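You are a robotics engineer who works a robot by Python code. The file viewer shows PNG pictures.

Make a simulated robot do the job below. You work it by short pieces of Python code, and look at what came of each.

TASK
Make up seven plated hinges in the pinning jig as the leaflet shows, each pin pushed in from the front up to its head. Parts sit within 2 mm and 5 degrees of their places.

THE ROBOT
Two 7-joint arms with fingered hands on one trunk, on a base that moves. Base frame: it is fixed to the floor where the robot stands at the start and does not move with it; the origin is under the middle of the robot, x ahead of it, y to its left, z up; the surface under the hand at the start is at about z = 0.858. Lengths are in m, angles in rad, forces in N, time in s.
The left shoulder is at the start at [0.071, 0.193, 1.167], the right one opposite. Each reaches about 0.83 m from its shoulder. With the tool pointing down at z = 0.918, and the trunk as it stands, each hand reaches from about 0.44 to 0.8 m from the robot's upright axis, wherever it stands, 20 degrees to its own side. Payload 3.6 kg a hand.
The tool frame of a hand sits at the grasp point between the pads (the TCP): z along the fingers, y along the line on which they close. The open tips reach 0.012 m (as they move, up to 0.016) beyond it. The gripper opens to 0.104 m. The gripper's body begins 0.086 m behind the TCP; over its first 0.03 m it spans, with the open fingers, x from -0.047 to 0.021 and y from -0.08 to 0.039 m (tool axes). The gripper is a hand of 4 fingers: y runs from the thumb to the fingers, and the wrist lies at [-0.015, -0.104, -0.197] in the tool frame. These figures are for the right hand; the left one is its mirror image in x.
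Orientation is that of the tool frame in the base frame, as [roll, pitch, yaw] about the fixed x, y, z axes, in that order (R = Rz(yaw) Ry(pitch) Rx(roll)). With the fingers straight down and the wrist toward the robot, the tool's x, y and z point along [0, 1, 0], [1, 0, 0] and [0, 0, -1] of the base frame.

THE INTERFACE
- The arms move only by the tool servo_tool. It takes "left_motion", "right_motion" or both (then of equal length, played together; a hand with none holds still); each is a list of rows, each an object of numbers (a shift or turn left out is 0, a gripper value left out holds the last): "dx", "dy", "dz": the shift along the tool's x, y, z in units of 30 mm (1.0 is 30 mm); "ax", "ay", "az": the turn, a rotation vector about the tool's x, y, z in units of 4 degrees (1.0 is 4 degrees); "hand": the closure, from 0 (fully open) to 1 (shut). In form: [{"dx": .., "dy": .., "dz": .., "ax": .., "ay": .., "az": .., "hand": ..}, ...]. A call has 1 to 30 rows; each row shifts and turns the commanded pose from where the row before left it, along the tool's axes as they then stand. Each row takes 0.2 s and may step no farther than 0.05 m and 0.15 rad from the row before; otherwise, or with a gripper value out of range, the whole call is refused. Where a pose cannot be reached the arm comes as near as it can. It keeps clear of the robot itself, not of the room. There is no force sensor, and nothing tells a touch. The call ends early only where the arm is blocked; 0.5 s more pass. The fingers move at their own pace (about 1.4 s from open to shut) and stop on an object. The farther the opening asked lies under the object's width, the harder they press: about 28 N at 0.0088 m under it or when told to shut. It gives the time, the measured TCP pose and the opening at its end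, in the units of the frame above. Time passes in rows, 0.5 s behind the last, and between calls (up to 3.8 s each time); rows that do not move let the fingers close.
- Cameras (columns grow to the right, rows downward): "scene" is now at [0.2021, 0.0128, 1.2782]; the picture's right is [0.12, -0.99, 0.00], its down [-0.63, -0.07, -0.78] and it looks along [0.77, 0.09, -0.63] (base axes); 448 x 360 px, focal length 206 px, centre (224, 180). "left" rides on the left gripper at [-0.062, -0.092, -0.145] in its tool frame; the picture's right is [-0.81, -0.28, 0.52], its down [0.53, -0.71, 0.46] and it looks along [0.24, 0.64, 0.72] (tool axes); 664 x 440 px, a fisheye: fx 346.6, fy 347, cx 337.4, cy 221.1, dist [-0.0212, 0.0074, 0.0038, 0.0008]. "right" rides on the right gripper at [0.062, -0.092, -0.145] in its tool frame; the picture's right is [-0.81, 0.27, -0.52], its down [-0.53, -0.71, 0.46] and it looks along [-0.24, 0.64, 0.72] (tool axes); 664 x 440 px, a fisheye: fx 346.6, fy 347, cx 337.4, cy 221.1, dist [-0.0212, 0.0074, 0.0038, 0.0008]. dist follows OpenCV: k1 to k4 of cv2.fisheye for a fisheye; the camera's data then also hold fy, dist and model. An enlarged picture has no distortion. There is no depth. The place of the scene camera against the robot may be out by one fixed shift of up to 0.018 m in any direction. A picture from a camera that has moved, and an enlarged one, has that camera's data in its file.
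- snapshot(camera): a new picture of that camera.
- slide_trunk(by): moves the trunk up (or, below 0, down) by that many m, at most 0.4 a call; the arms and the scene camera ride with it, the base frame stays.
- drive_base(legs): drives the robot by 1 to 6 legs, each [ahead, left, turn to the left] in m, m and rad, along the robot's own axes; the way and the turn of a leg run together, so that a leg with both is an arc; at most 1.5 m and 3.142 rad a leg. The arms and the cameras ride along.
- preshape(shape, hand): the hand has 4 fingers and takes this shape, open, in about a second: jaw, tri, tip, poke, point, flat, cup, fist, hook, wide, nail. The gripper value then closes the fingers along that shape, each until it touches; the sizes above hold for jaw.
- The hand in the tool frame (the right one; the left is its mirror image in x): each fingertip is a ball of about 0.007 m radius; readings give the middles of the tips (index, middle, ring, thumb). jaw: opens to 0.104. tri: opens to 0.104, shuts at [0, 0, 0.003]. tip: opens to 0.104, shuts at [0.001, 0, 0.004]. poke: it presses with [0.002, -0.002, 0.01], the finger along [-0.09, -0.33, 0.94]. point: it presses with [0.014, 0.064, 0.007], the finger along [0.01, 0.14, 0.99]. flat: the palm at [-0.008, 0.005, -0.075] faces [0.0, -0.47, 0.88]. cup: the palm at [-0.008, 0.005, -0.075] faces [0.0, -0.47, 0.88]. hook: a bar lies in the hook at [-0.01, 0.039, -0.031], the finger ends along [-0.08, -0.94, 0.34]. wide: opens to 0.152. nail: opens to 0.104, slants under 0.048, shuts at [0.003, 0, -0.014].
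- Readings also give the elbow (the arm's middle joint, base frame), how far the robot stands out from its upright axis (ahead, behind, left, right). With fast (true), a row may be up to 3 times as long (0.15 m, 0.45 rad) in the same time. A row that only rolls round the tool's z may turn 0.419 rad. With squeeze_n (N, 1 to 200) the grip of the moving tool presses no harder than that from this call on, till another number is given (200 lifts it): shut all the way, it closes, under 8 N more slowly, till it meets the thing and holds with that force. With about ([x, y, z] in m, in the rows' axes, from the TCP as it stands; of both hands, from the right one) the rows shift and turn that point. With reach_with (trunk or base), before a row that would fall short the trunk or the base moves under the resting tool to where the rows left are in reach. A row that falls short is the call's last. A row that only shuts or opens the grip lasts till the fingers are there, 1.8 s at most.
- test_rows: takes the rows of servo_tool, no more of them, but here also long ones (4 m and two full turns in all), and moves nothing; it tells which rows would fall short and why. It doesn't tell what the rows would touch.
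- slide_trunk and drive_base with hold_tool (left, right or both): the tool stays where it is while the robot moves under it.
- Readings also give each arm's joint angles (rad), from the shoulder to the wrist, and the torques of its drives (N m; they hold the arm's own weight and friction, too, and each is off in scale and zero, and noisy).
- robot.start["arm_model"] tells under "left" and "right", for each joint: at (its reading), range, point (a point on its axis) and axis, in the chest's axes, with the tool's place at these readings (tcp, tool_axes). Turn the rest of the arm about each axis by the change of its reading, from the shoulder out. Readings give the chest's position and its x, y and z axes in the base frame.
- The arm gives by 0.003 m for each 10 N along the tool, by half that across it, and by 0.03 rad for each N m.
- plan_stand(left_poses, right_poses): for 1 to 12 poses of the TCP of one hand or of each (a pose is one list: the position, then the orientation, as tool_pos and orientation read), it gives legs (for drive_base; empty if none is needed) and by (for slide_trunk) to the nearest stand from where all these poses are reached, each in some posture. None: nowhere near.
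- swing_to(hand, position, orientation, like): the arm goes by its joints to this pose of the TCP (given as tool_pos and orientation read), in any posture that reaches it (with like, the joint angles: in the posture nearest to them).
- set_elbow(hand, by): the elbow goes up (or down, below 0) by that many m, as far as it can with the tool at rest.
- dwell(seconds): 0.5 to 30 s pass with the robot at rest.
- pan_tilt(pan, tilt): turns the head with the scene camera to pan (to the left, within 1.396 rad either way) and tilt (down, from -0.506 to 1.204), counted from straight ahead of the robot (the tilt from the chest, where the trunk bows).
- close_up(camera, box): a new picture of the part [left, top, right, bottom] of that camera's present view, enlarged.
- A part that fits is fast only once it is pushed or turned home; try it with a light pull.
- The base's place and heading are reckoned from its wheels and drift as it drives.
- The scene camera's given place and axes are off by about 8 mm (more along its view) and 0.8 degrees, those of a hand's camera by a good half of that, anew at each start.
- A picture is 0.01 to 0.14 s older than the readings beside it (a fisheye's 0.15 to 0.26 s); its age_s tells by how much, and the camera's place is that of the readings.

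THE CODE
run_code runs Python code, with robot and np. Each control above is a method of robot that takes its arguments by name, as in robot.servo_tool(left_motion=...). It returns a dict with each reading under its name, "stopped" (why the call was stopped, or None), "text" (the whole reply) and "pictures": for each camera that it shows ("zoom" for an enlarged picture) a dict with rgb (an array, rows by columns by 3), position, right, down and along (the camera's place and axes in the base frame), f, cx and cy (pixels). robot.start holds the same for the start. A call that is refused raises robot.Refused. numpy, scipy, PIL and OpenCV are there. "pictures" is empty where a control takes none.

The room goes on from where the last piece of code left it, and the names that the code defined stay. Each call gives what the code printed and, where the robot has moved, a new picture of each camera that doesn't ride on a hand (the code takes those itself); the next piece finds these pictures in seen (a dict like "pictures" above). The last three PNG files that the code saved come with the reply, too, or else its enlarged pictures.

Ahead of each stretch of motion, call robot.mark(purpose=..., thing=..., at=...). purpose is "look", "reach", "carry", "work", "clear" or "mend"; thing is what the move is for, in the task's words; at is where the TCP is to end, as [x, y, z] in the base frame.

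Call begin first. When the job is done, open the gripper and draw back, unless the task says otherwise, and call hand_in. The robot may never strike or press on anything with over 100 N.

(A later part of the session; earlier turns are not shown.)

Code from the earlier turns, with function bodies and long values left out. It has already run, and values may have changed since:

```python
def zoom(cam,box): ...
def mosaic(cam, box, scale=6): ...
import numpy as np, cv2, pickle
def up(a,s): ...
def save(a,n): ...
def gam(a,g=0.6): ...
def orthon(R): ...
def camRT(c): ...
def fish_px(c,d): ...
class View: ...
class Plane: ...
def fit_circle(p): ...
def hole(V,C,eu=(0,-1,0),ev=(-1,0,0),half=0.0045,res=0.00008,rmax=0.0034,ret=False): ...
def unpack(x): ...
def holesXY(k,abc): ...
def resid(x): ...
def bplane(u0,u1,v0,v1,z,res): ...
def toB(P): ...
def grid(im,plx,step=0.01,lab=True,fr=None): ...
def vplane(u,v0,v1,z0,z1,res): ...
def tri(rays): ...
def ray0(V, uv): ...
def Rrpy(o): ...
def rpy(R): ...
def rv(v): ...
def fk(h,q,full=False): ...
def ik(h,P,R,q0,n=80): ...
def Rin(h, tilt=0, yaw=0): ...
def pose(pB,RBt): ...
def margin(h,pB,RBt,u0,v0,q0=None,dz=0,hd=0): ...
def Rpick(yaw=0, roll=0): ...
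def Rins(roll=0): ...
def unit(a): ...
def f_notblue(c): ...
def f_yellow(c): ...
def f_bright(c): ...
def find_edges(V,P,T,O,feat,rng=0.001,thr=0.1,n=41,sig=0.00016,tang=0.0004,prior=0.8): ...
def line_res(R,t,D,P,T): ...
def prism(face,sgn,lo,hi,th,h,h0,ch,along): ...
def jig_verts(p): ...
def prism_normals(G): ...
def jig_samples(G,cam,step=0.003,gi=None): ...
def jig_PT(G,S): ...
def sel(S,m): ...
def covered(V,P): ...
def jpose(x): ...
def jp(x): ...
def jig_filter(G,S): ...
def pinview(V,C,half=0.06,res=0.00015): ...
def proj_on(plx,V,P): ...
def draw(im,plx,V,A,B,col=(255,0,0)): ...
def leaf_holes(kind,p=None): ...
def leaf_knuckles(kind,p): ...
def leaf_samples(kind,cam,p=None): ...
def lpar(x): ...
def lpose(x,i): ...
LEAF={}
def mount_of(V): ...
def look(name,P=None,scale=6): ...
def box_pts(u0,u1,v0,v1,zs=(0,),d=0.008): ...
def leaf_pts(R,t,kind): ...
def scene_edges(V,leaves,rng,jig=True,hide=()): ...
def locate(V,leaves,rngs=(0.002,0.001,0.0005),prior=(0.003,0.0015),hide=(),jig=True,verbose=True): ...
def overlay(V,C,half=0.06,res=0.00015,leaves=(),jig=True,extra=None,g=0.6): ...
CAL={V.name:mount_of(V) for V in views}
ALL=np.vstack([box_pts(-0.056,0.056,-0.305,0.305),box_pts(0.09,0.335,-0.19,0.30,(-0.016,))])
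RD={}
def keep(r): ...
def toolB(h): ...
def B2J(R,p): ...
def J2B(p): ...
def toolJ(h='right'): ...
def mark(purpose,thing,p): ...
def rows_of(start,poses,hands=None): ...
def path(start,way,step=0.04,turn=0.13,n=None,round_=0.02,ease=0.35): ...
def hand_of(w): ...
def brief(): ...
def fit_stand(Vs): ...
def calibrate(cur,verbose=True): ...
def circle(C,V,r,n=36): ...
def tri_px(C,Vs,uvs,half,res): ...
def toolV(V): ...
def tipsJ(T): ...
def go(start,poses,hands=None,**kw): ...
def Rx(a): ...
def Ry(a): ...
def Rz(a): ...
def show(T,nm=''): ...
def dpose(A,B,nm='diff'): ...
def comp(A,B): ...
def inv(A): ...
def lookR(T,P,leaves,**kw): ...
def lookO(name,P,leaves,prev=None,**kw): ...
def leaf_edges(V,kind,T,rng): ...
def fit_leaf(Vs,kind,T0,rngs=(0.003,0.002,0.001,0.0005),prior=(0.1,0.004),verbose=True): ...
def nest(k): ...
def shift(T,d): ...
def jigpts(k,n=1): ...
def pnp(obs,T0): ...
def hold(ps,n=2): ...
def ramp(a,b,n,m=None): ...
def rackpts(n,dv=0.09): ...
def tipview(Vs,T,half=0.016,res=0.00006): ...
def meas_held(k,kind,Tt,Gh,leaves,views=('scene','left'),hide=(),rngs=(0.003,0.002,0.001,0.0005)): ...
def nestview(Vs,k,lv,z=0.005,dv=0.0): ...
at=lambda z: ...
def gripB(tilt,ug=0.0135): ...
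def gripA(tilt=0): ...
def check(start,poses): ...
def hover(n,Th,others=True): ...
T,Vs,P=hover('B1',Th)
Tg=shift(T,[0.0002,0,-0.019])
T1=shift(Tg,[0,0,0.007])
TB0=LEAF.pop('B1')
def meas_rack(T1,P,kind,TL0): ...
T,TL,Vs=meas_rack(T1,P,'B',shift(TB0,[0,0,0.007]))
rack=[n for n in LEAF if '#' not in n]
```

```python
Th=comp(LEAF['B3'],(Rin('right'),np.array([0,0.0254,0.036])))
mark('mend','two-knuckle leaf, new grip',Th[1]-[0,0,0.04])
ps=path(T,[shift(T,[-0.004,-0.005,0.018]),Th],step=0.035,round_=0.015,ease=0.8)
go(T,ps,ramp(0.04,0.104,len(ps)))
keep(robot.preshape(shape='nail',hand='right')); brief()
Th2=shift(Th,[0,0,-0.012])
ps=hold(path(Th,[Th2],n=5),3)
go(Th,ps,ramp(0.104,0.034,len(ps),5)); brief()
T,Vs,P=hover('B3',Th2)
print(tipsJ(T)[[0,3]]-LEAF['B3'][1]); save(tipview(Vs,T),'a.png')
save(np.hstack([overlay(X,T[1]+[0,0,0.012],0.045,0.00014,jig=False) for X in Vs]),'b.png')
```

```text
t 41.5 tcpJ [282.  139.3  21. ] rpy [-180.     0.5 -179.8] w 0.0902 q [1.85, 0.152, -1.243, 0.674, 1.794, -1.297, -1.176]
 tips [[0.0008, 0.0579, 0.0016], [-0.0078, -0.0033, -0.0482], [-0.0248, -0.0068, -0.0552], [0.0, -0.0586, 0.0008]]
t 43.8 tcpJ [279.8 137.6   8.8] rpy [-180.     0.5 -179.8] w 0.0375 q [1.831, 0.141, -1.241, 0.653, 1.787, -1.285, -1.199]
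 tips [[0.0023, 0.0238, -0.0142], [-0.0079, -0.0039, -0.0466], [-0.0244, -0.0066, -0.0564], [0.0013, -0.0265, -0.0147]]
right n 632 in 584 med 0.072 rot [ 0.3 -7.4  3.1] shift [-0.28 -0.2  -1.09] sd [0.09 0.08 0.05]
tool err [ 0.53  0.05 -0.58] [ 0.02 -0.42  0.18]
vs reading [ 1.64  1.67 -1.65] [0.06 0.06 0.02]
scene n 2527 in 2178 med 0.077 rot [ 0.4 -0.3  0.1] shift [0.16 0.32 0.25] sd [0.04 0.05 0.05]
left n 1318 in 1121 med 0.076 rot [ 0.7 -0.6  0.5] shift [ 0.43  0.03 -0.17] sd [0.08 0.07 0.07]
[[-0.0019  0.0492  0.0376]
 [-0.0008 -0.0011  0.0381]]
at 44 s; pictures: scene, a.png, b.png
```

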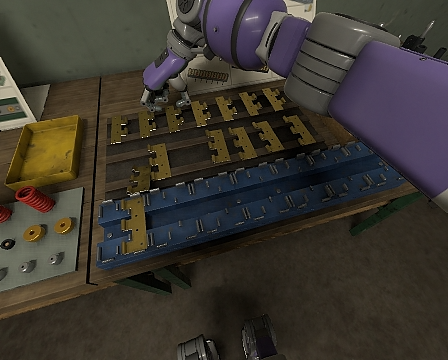

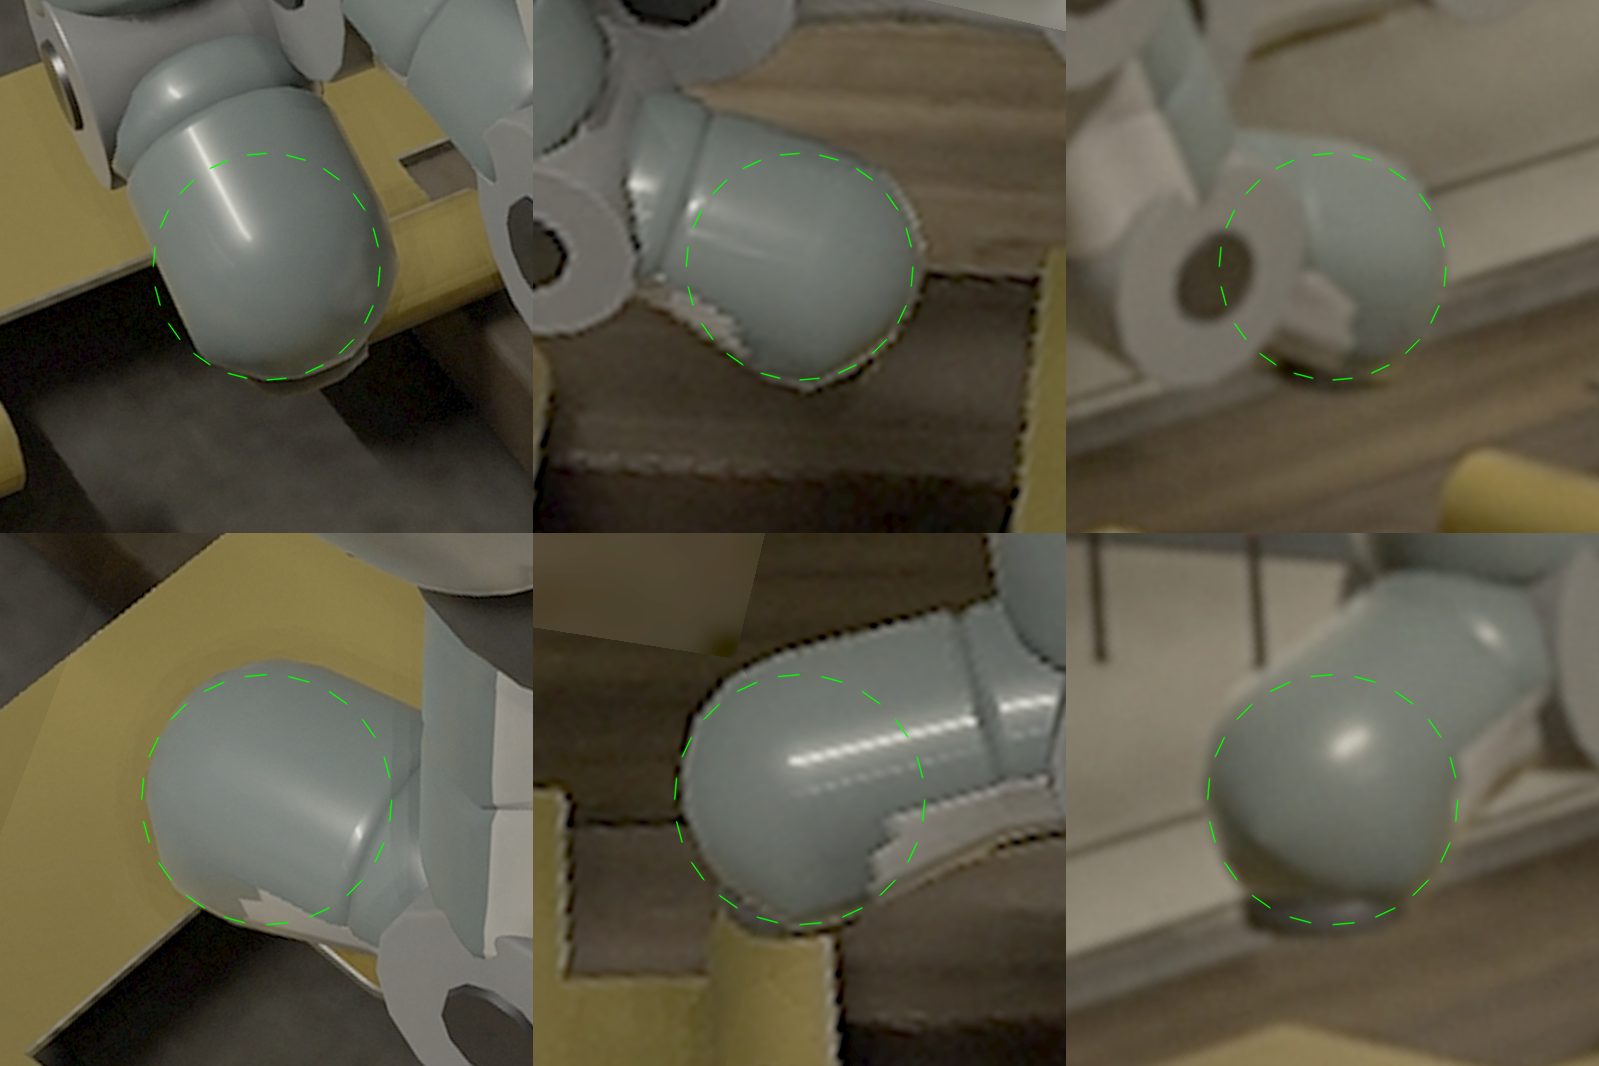

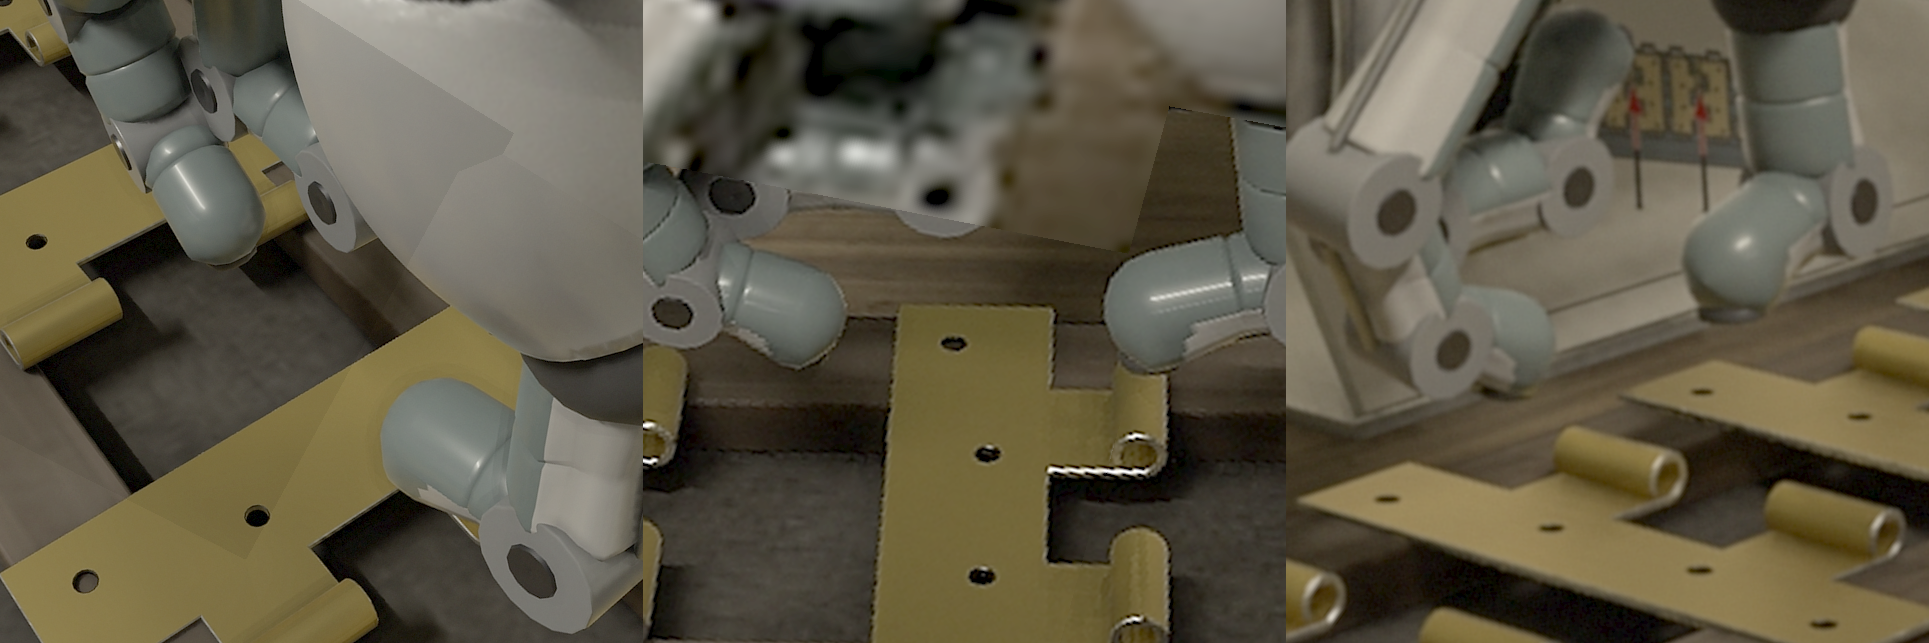

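```python
tp=tipsJ(T)
Pn=box_pts(-0.012,0.012,-0.05,0.05,(-0.012,0,0.012))+tp[[0,3]].mean(0)
V=look('right'); V.R,V.t=Vs[0].R,Vs[0].t; V.cover(robot,Pn,6); VsN=[V,Vs[1],Vs[2]]
for X in VsN[1:]: X.cover(robot,Pn)
def disc(c,r,n=24):
    t=np.linspace(0,2*np.pi,n+1); P=c+r*np.c_[np.cos(t),np.sin(t),0*t]; return P[:-1:2],P[1::2]
save(np.vstack([np.hstack([overlay(X,c+[0,0,-0.004],0.011,0.000036,jig=False,g=0.5,extra=disc(c+[0,0,-0.007],0.0047)) for X in VsN]) for c in tp[[0,3]]]),'a.png')
```

```text
at 44 s; pictures: a.png
```

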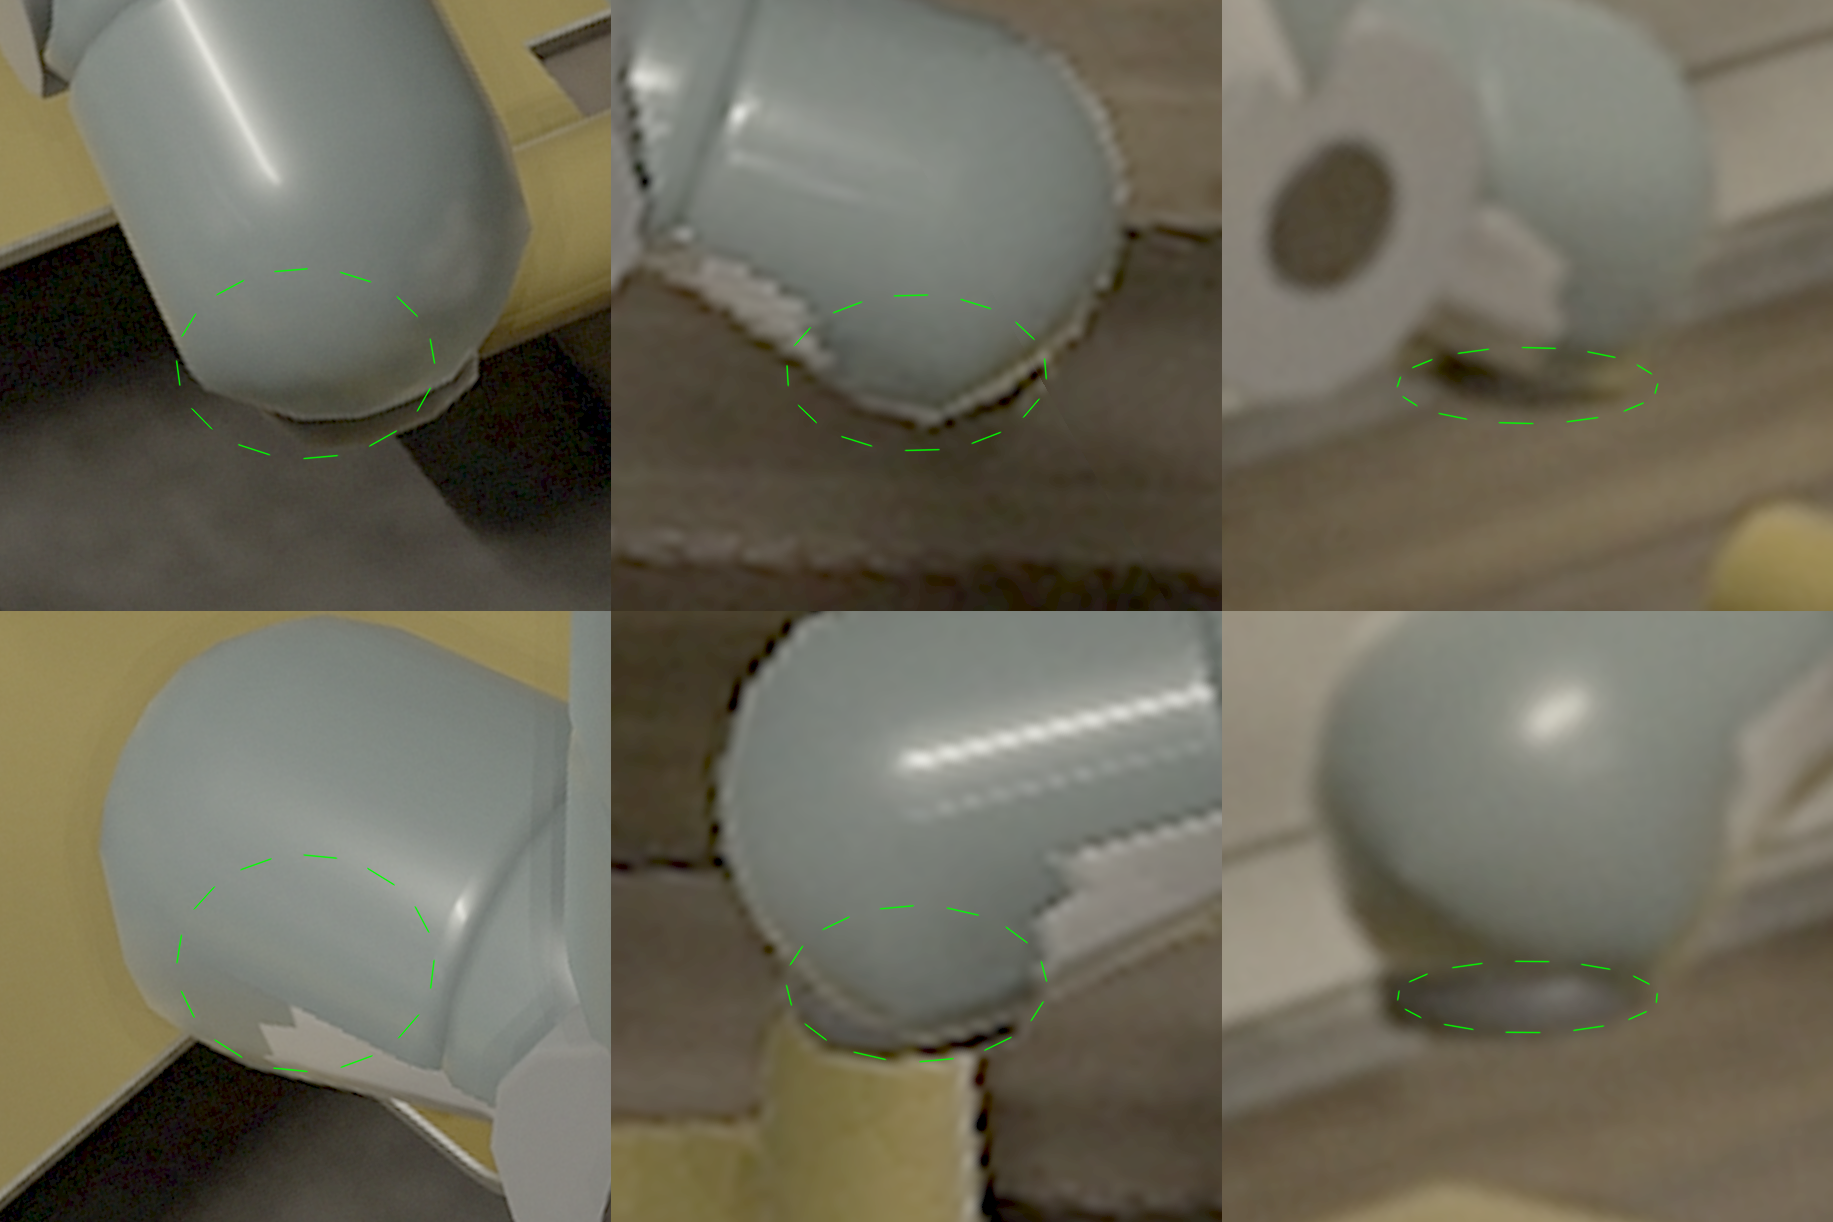

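View /workdir/runs/start0/a.png

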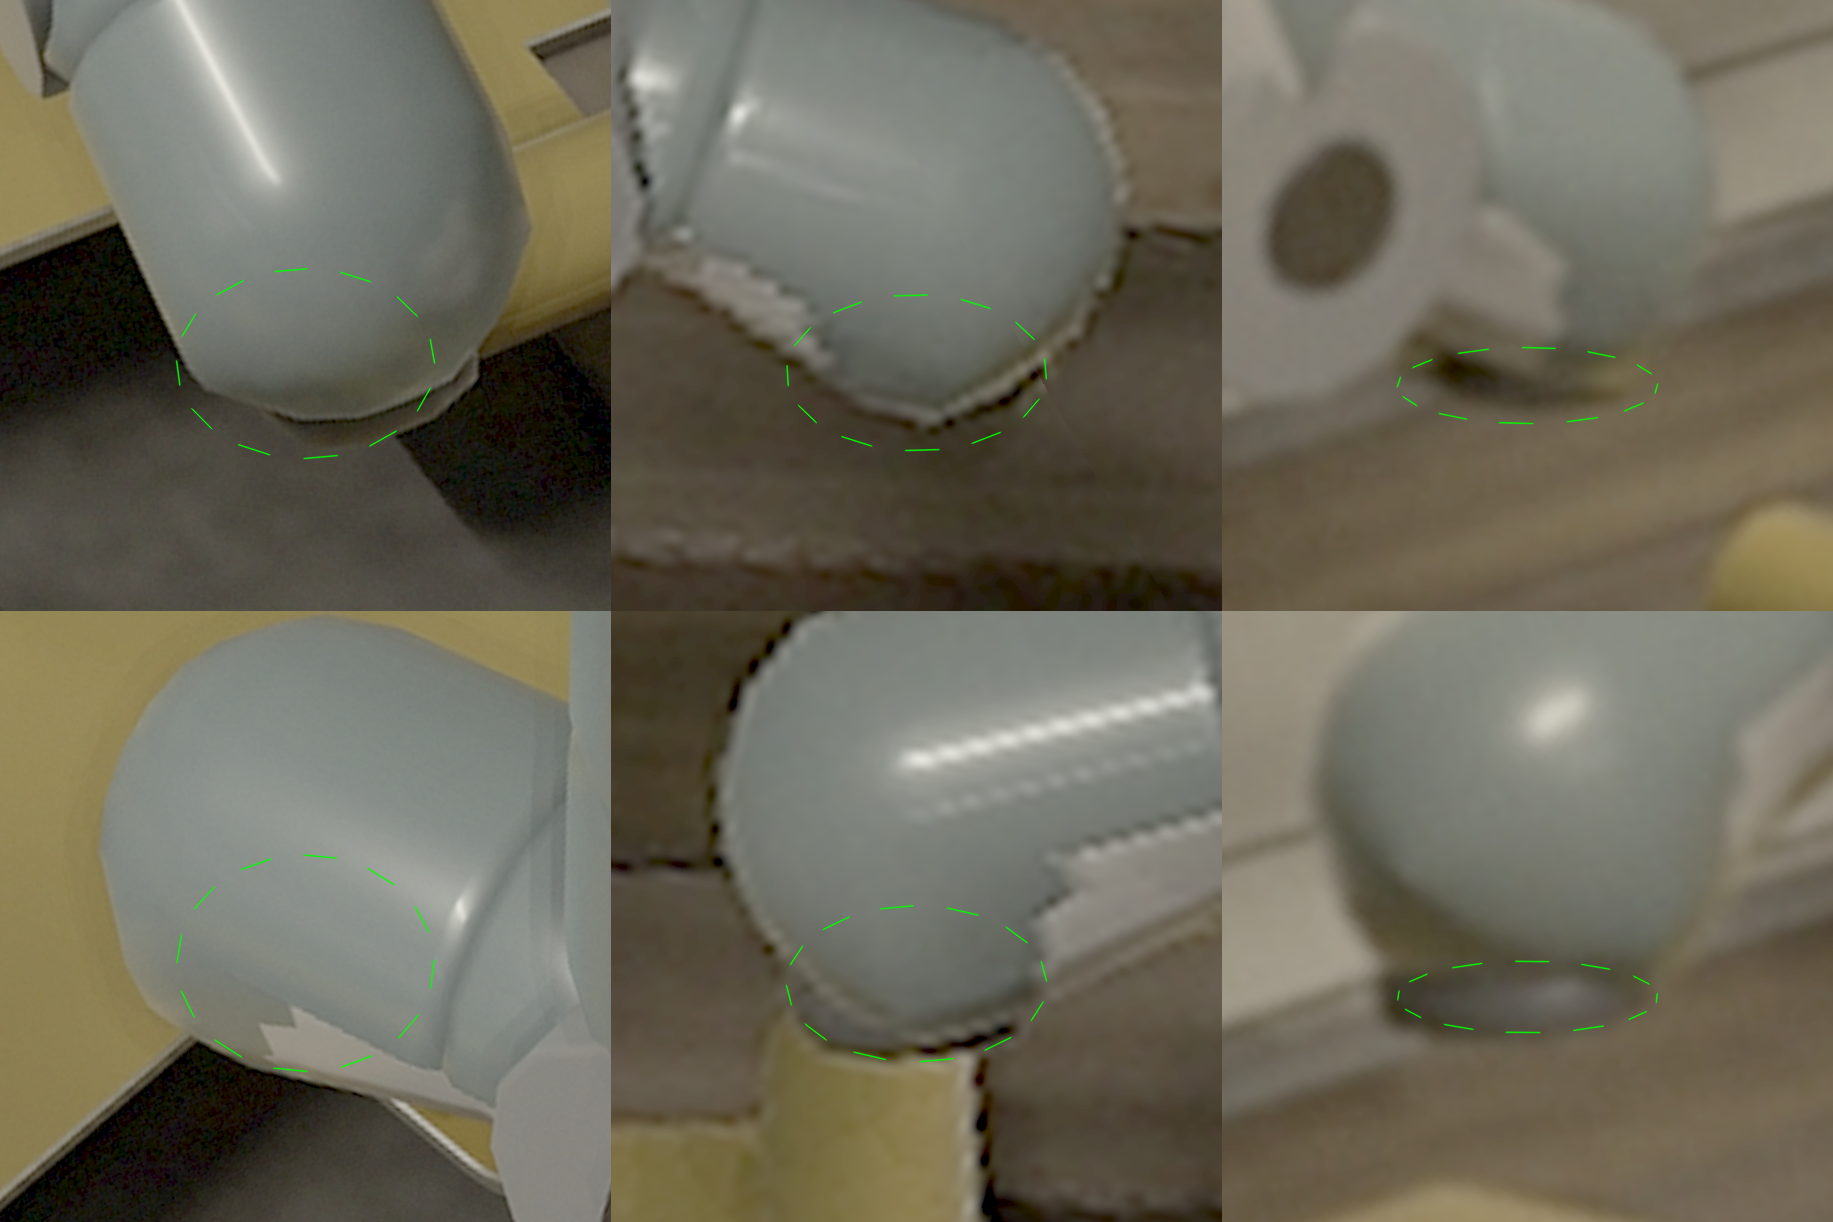

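```python
Tg=(Rin('right'),T[1]+[0.0009,0.0015,-0.0320])
dpose(T,Tg)
mark('reach','two-knuckle leaf',Tg[1])
go(T,hold(path(T,[shift(Tg,[0,0,0.015]),Tg],n=5,round_=0.008,ease=0.8),3)); brief()
TB0=LEAF.pop('B3'); rack=[n for n in LEAF if '#' not in n]
T,TL,Vs=meas_rack(Tg,P,'B',TB0)
save(np.hstack([overlay(X,TB0[1]+[0,0.025,0.005],0.04,0.00012,jig=False) for X in Vs]),'a.png')
```

```text
diff [-0.9 -1.5 32. ] [ 0.02 -0.42  0.18]
t 45.5 tcpJ [282.4 140.6 -22.8] rpy [-179.7   -0.3  179.7] w 0.0349 q [1.794, 0.08, -1.23, 0.522, 1.777, -1.269, -1.279]
 tips [[0.0025, 0.0254, -0.0143], [-0.0088, -0.0042, -0.0474], [-0.0254, -0.007, -0.0553], [0.0023, -0.0248, -0.0156]]
right n 479 in 434 med 0.082 rot [-3.9  5.  -5. ] shift [0.33 0.86 0.72] sd [0.07 0.07 0.06]
tool err [ 0.04 -0.05  0.05] [-0.22  0.29 -0.29]
scene n 2203 in 1860 med 0.078 rot [ 0.4 -0.1  0.1] shift [0.29 0.31 0.35] sd [0.05 0.06 0.06]
left n 1181 in 1003 med 0.079 rot [ 0.6 -0.5  0.5] shift [ 0.44  0.07 -0.16] sd [0.09 0.08 0.07]
leaf [('right', 88, 85), ('scene', 98, 93), ('left', 93, 85)] med 0.056 sd [0.15 0.06 0.06] [0.05 0.03 0.03]
leaf vs expected [-0.03  0.05  0.11] [-0.22  0.02  0.01]
tips in leaf [[-0.8, 52.3, 5.8], [-0.8, 2.1, 7.1]]
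at 46 s; pictures: scene
```

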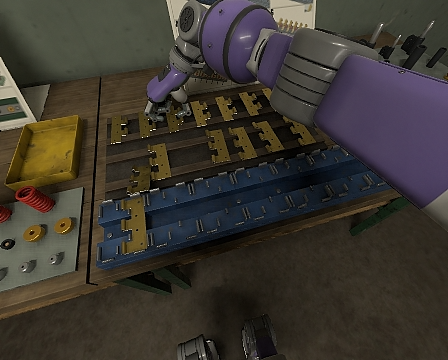

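```python
tp=tipsJ(T)
save(np.vstack([np.hstack([overlay(X,c+[0,0,-0.002],0.014,0.000046,jig=False,g=0.5,extra=[np.vstack(x) for x in zip(disc(c+[0,0,-0.007],0.0047),circle(c,X,r))]) for X in Vs]) for c,r in zip(tp[[0,3]],(0.0068,0.0075))]),'b.png')
```

```text
at 46 s; pictures: b.png
```

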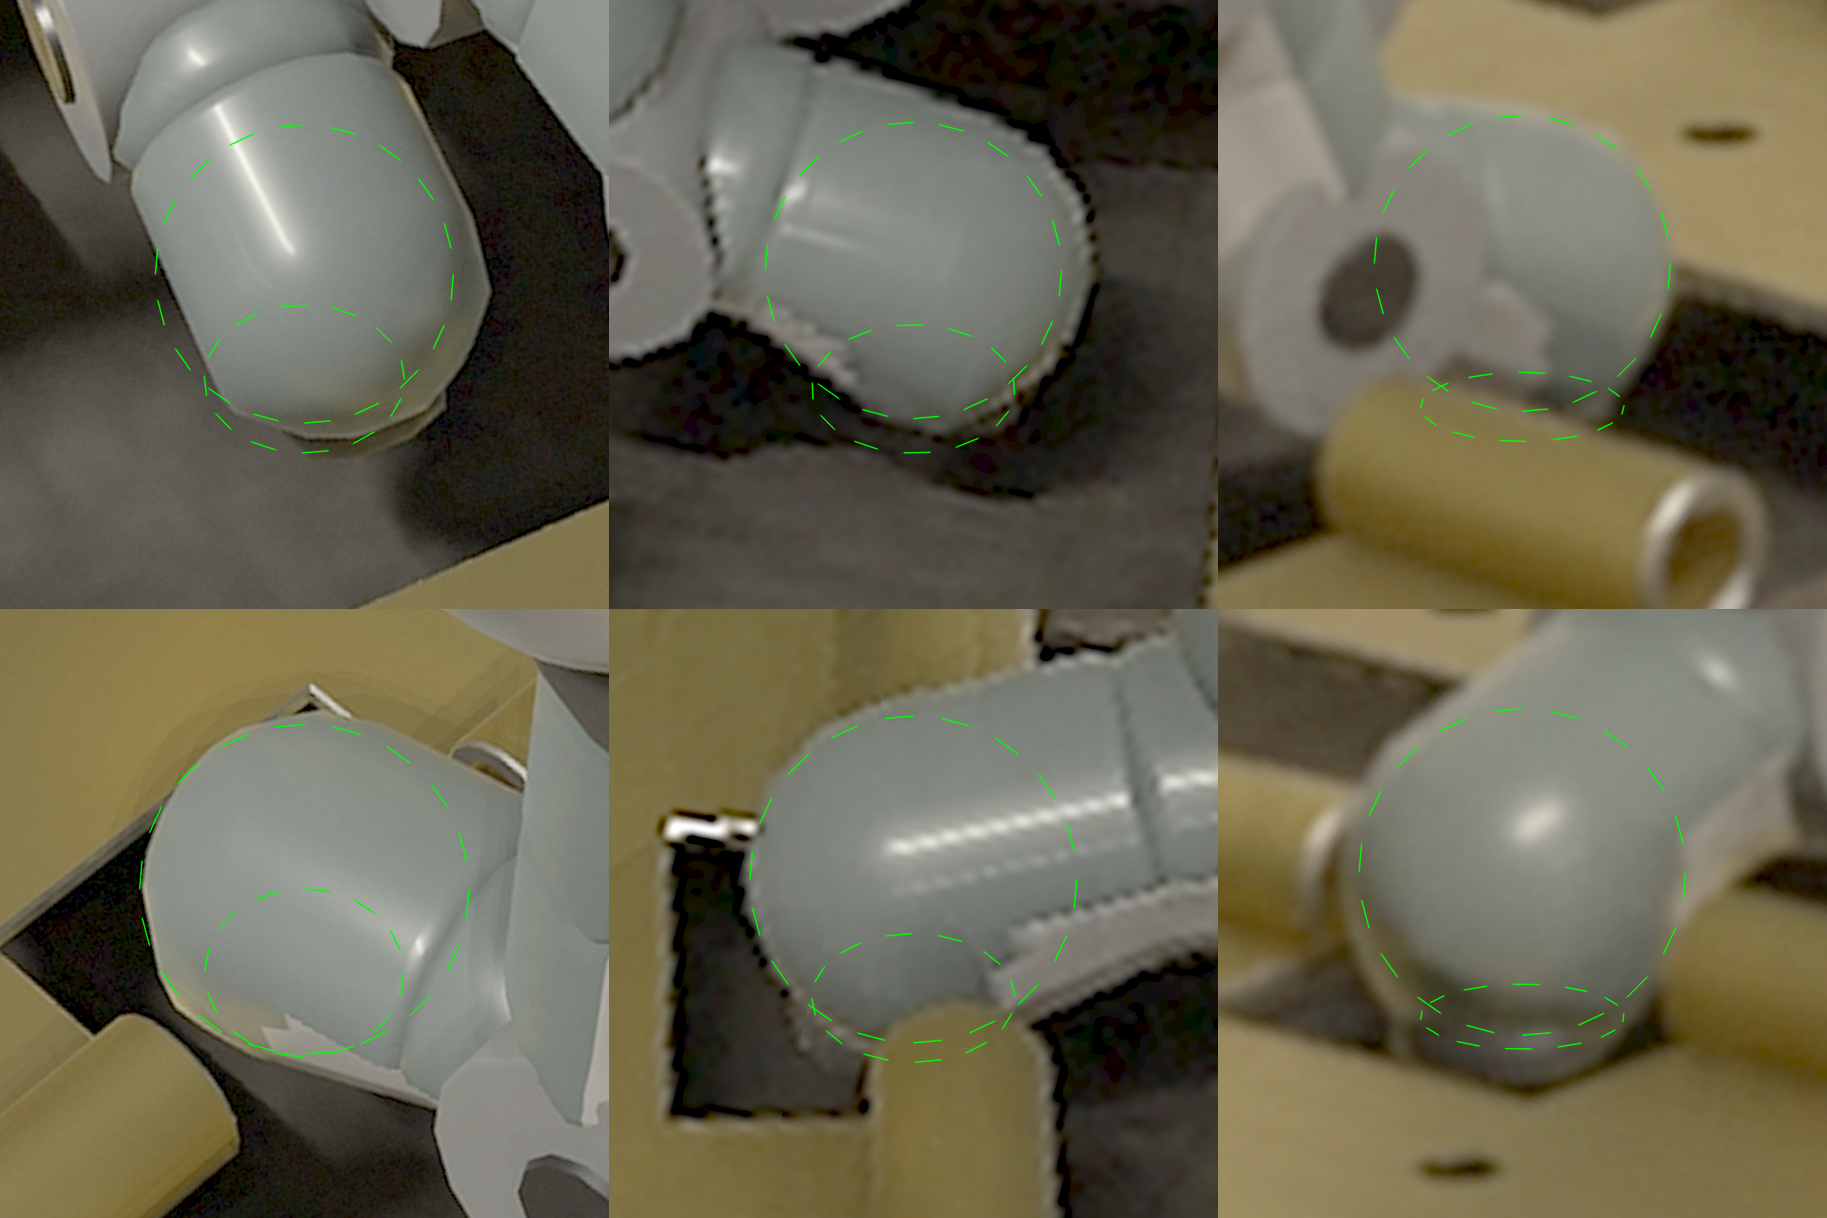

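View /workdir/runs/start0/b.png

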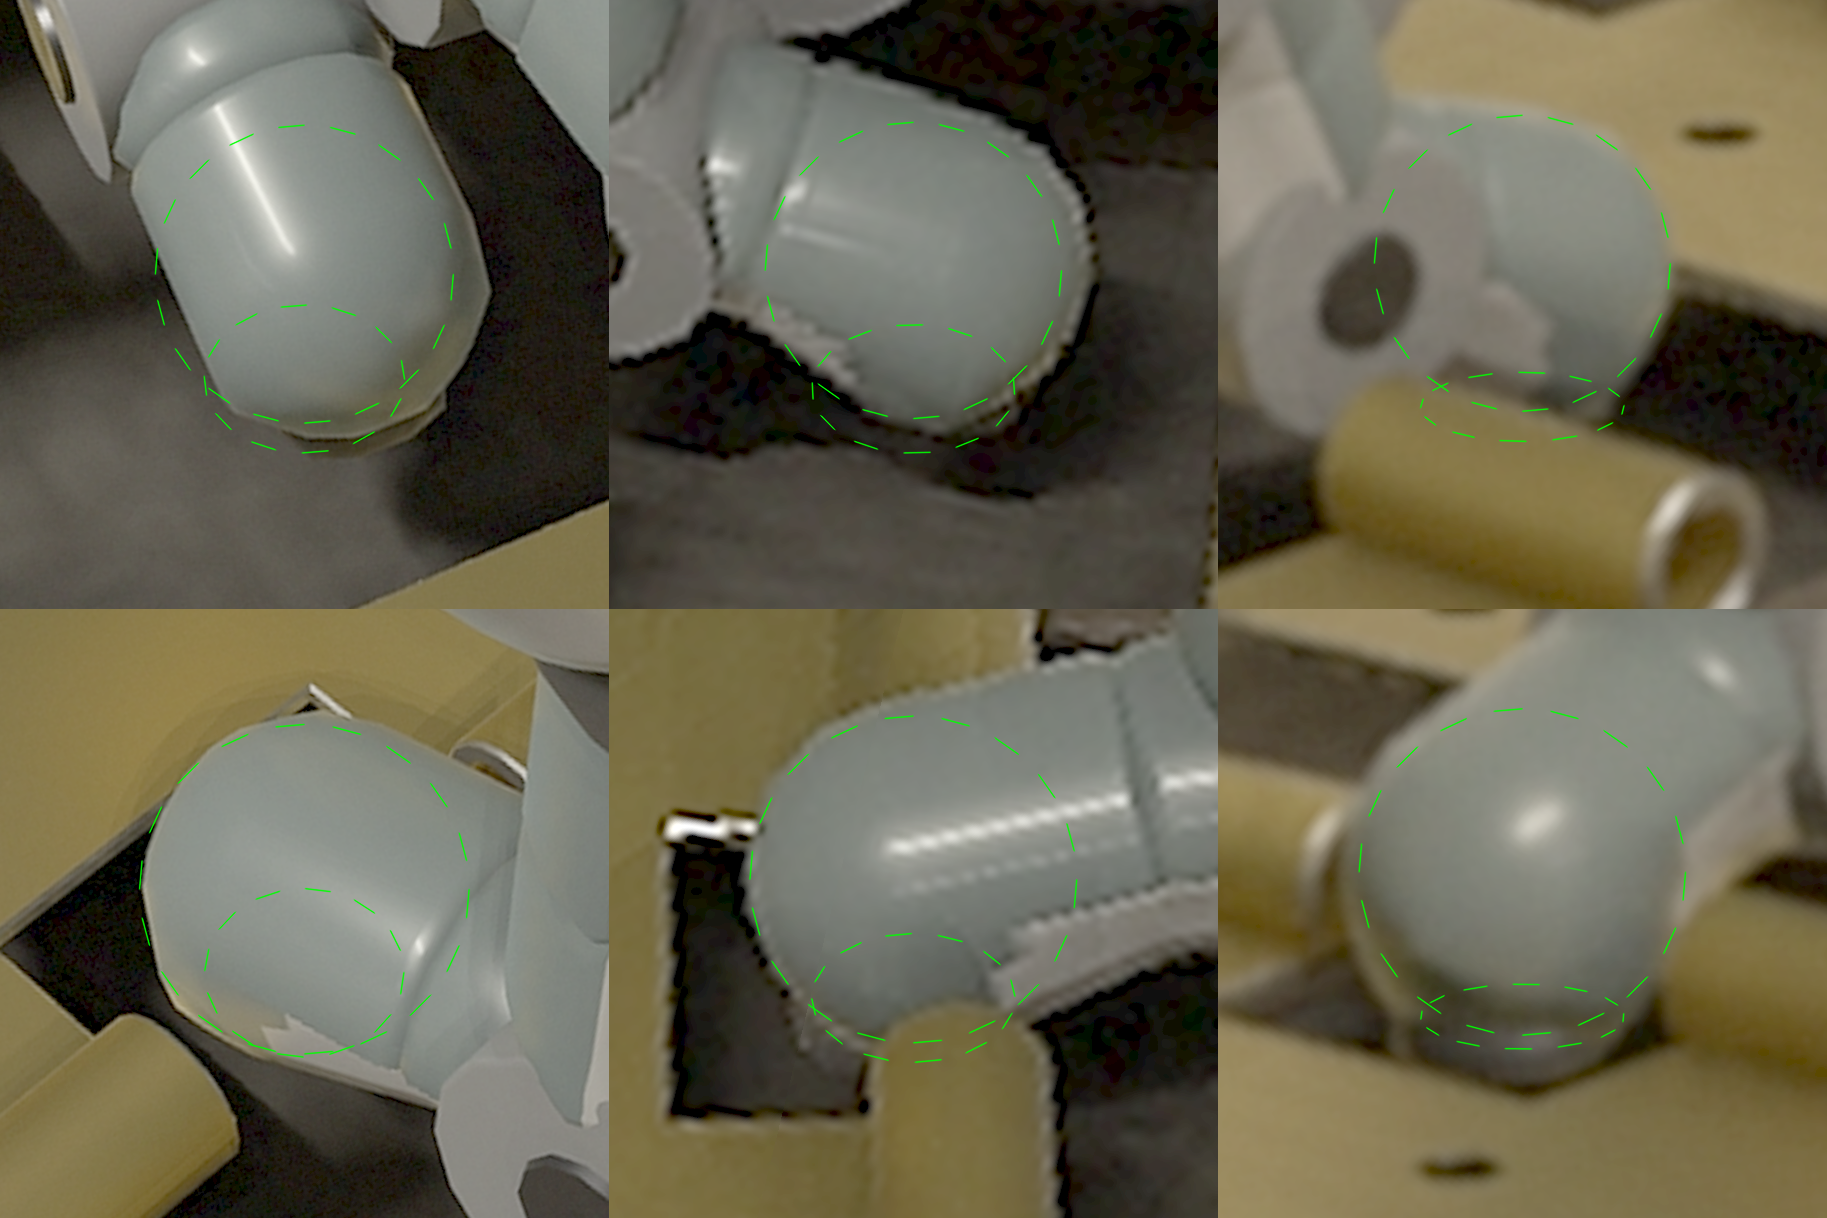

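```python
T1=shift(T,[0,-0.001,0])
go(T,[T1,T1,T1,T1],[None,1.0,None,None],squeeze_n=5); brief()
T,TL,Vs=meas_rack(T1,P,'B',TB0)
save(np.hstack([overlay(X,TB0[1]+[0,0.025,0.003],0.028,0.00009,jig=False) for X in Vs]),'c.png')
```

```text
t 47.7 tcpJ [282.3 139.4 -22.2] rpy [-179.6   -0.3  179.7] w 0.0174 q [1.794, 0.086, -1.23, 0.531, 1.775, -1.269, -1.276]
 tips [[0.0029, 0.0161, -0.0129], [-0.0078, -0.0039, -0.055], [-0.0249, -0.0071, -0.0627], [0.0035, -0.0173, -0.0143]]
right n 485 in 443 med 0.076 rot [-1.6 -0.3 -0.4] shift [-0.24 -0.26  0.78] sd [0.07 0.07 0.05]
tool err [-0.17 -0.53  0.66] [-0.09 -0.01 -0.02]
scene n 2240 in 1881 med 0.074 rot [ 0.4 -0.1  0.1] shift [0.28 0.29 0.36] sd [0.04 0.06 0.05]
left n 1180 in 1001 med 0.084 rot [ 0.7 -0.6  0.5] shift [ 0.42  0.14 -0.11] sd [0.08 0.08 0.08]
leaf [('right', 80, 73), ('scene', 90, 78), ('left', 77, 71)] med 0.070 sd [0.15 0.06 0.06] [0.05 0.03 0.04]
leaf vs expected [-0.57 -0.89  0.1 ] [-0.18  0.01 -0.14]
tips in leaf [[-1.0, 42.4, 5.0], [-1.7, 9.0, 6.5]]
at 48 s; pictures: scene, c.png
```

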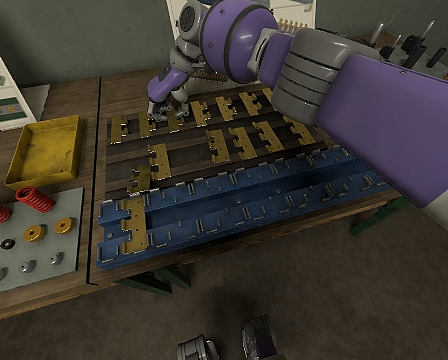

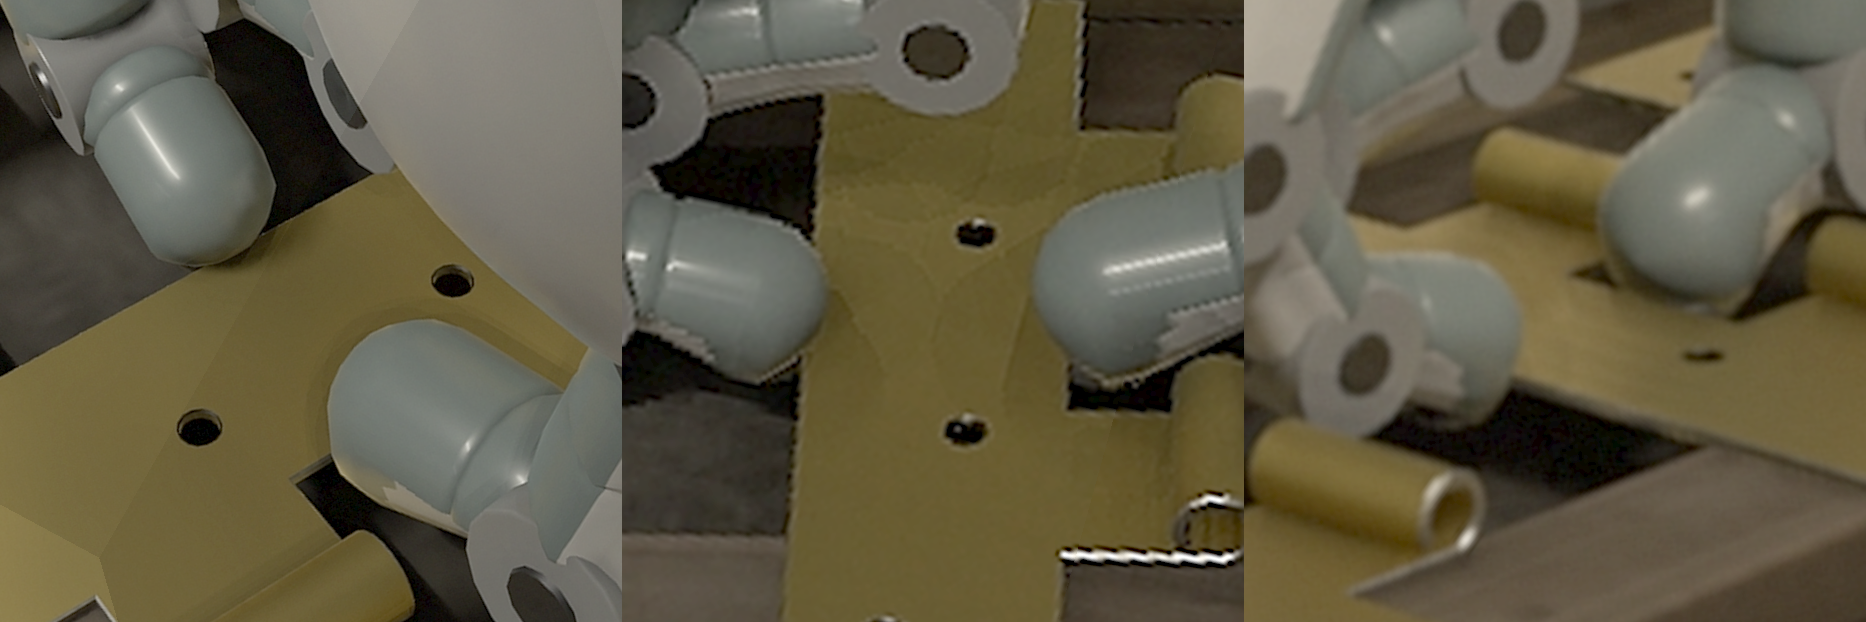

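View /workdir/runs/start0/c.png

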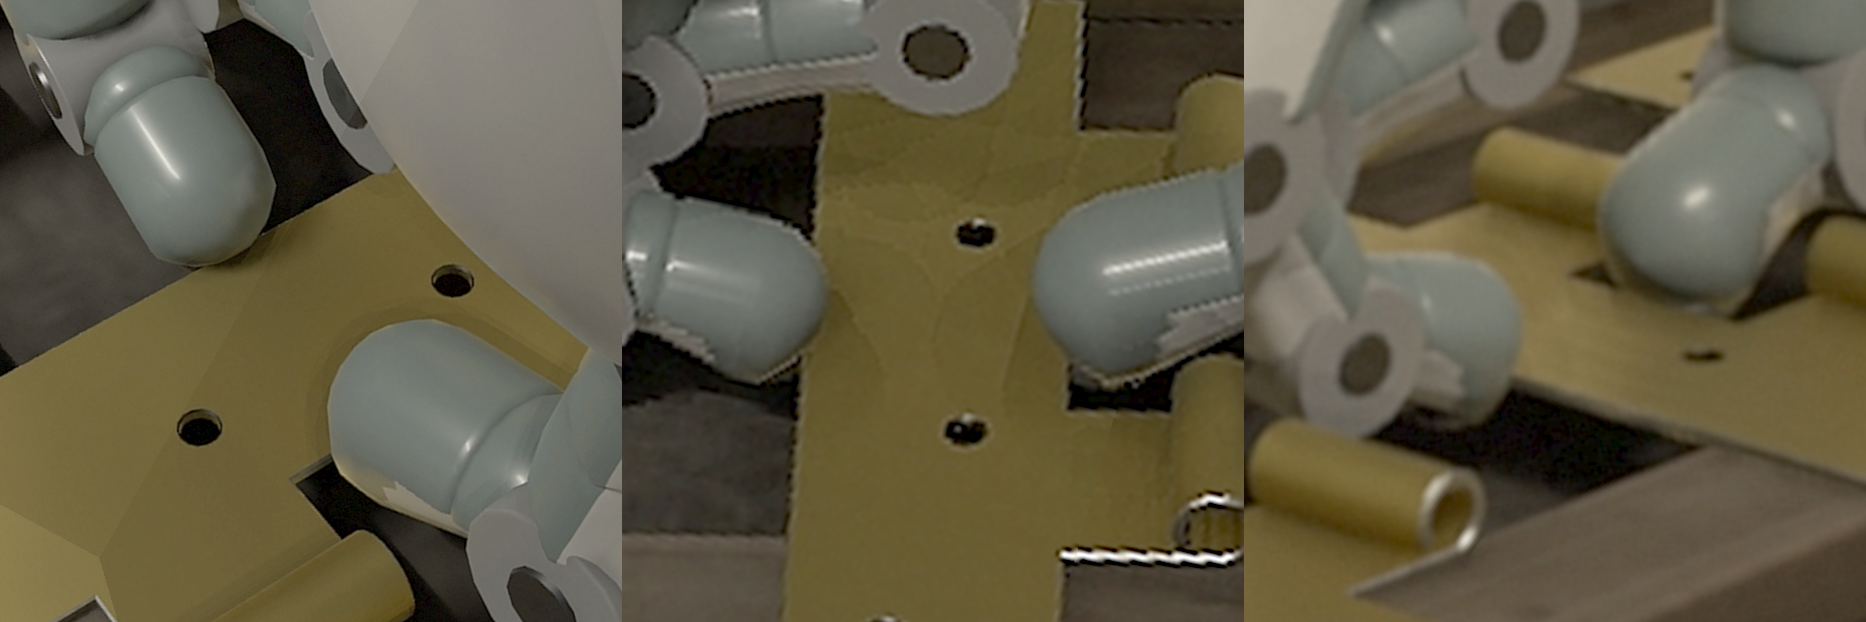

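```python
TLg=TL
mark('carry','two-knuckle leaf to nest 1',nest(1)[1]+[0,0.025,0.0])
T1=shift(T,[0,0,0.007])
go(T,hold(path(T,[T1],n=2),4)); brief()
T,TL,Vs=meas_rack(T1,P,'B',shift(TLg,[0,0,0.005]))
dpose(TL,TLg,'vs lying')
save(np.hstack([overlay(X,TL[1]+[0,0.025,0.003],0.028,0.00009,jig=False,leaves=[('B',TL)]) for X in Vs]),'d.png')
```

```text
t 49.4 tcpJ [284.  138.6 -15.3] rpy [-179.6   -0.3  179.6] w 0.0 q [1.803, 0.094, -1.227, 0.548, 1.773, -1.276, -1.26]
 tips [[0.0038, 0.0048, -0.0141], [-0.0076, -0.0039, -0.0469], [-0.0247, -0.0068, -0.0545], [0.0023, -0.0083, -0.0148]]
right n 477 in 446 med 0.077 rot [ 0.7 -0.4 -0.2] shift [ 0.36 -0.28 -0.32] sd [0.08 0.07 0.05]
tool err [ 0.44 -0.18 -0.23] [ 0.04 -0.02 -0.01]
scene n 2294 in 1960 med 0.075 rot [ 0.4 -0.1  0.1] shift [0.29 0.32 0.34] sd [0.04 0.06 0.05]
left n 1217 in 1034 med 0.079 rot [ 0.6 -0.5  0.5] shift [ 0.44  0.11 -0.15] sd [0.08 0.08 0.07]
leaf [('right', 71, 70), ('scene', 83, 78), ('left', 93, 87)] med 0.069 sd [0.16 0.05 0.06] [0.05 0.03 0.04]
leaf vs expected [-0.45 -3.19 -4.96] [-0.06  0.01 -1.61]
tips in leaf [[-2.0, 34.1, 13.0], [-0.2, 21.0, 13.7]]
vs lying [-0.45 -3.19  0.04] [-0.06  0.01 -1.61]
at 49 s; pictures: scene, d.png
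```

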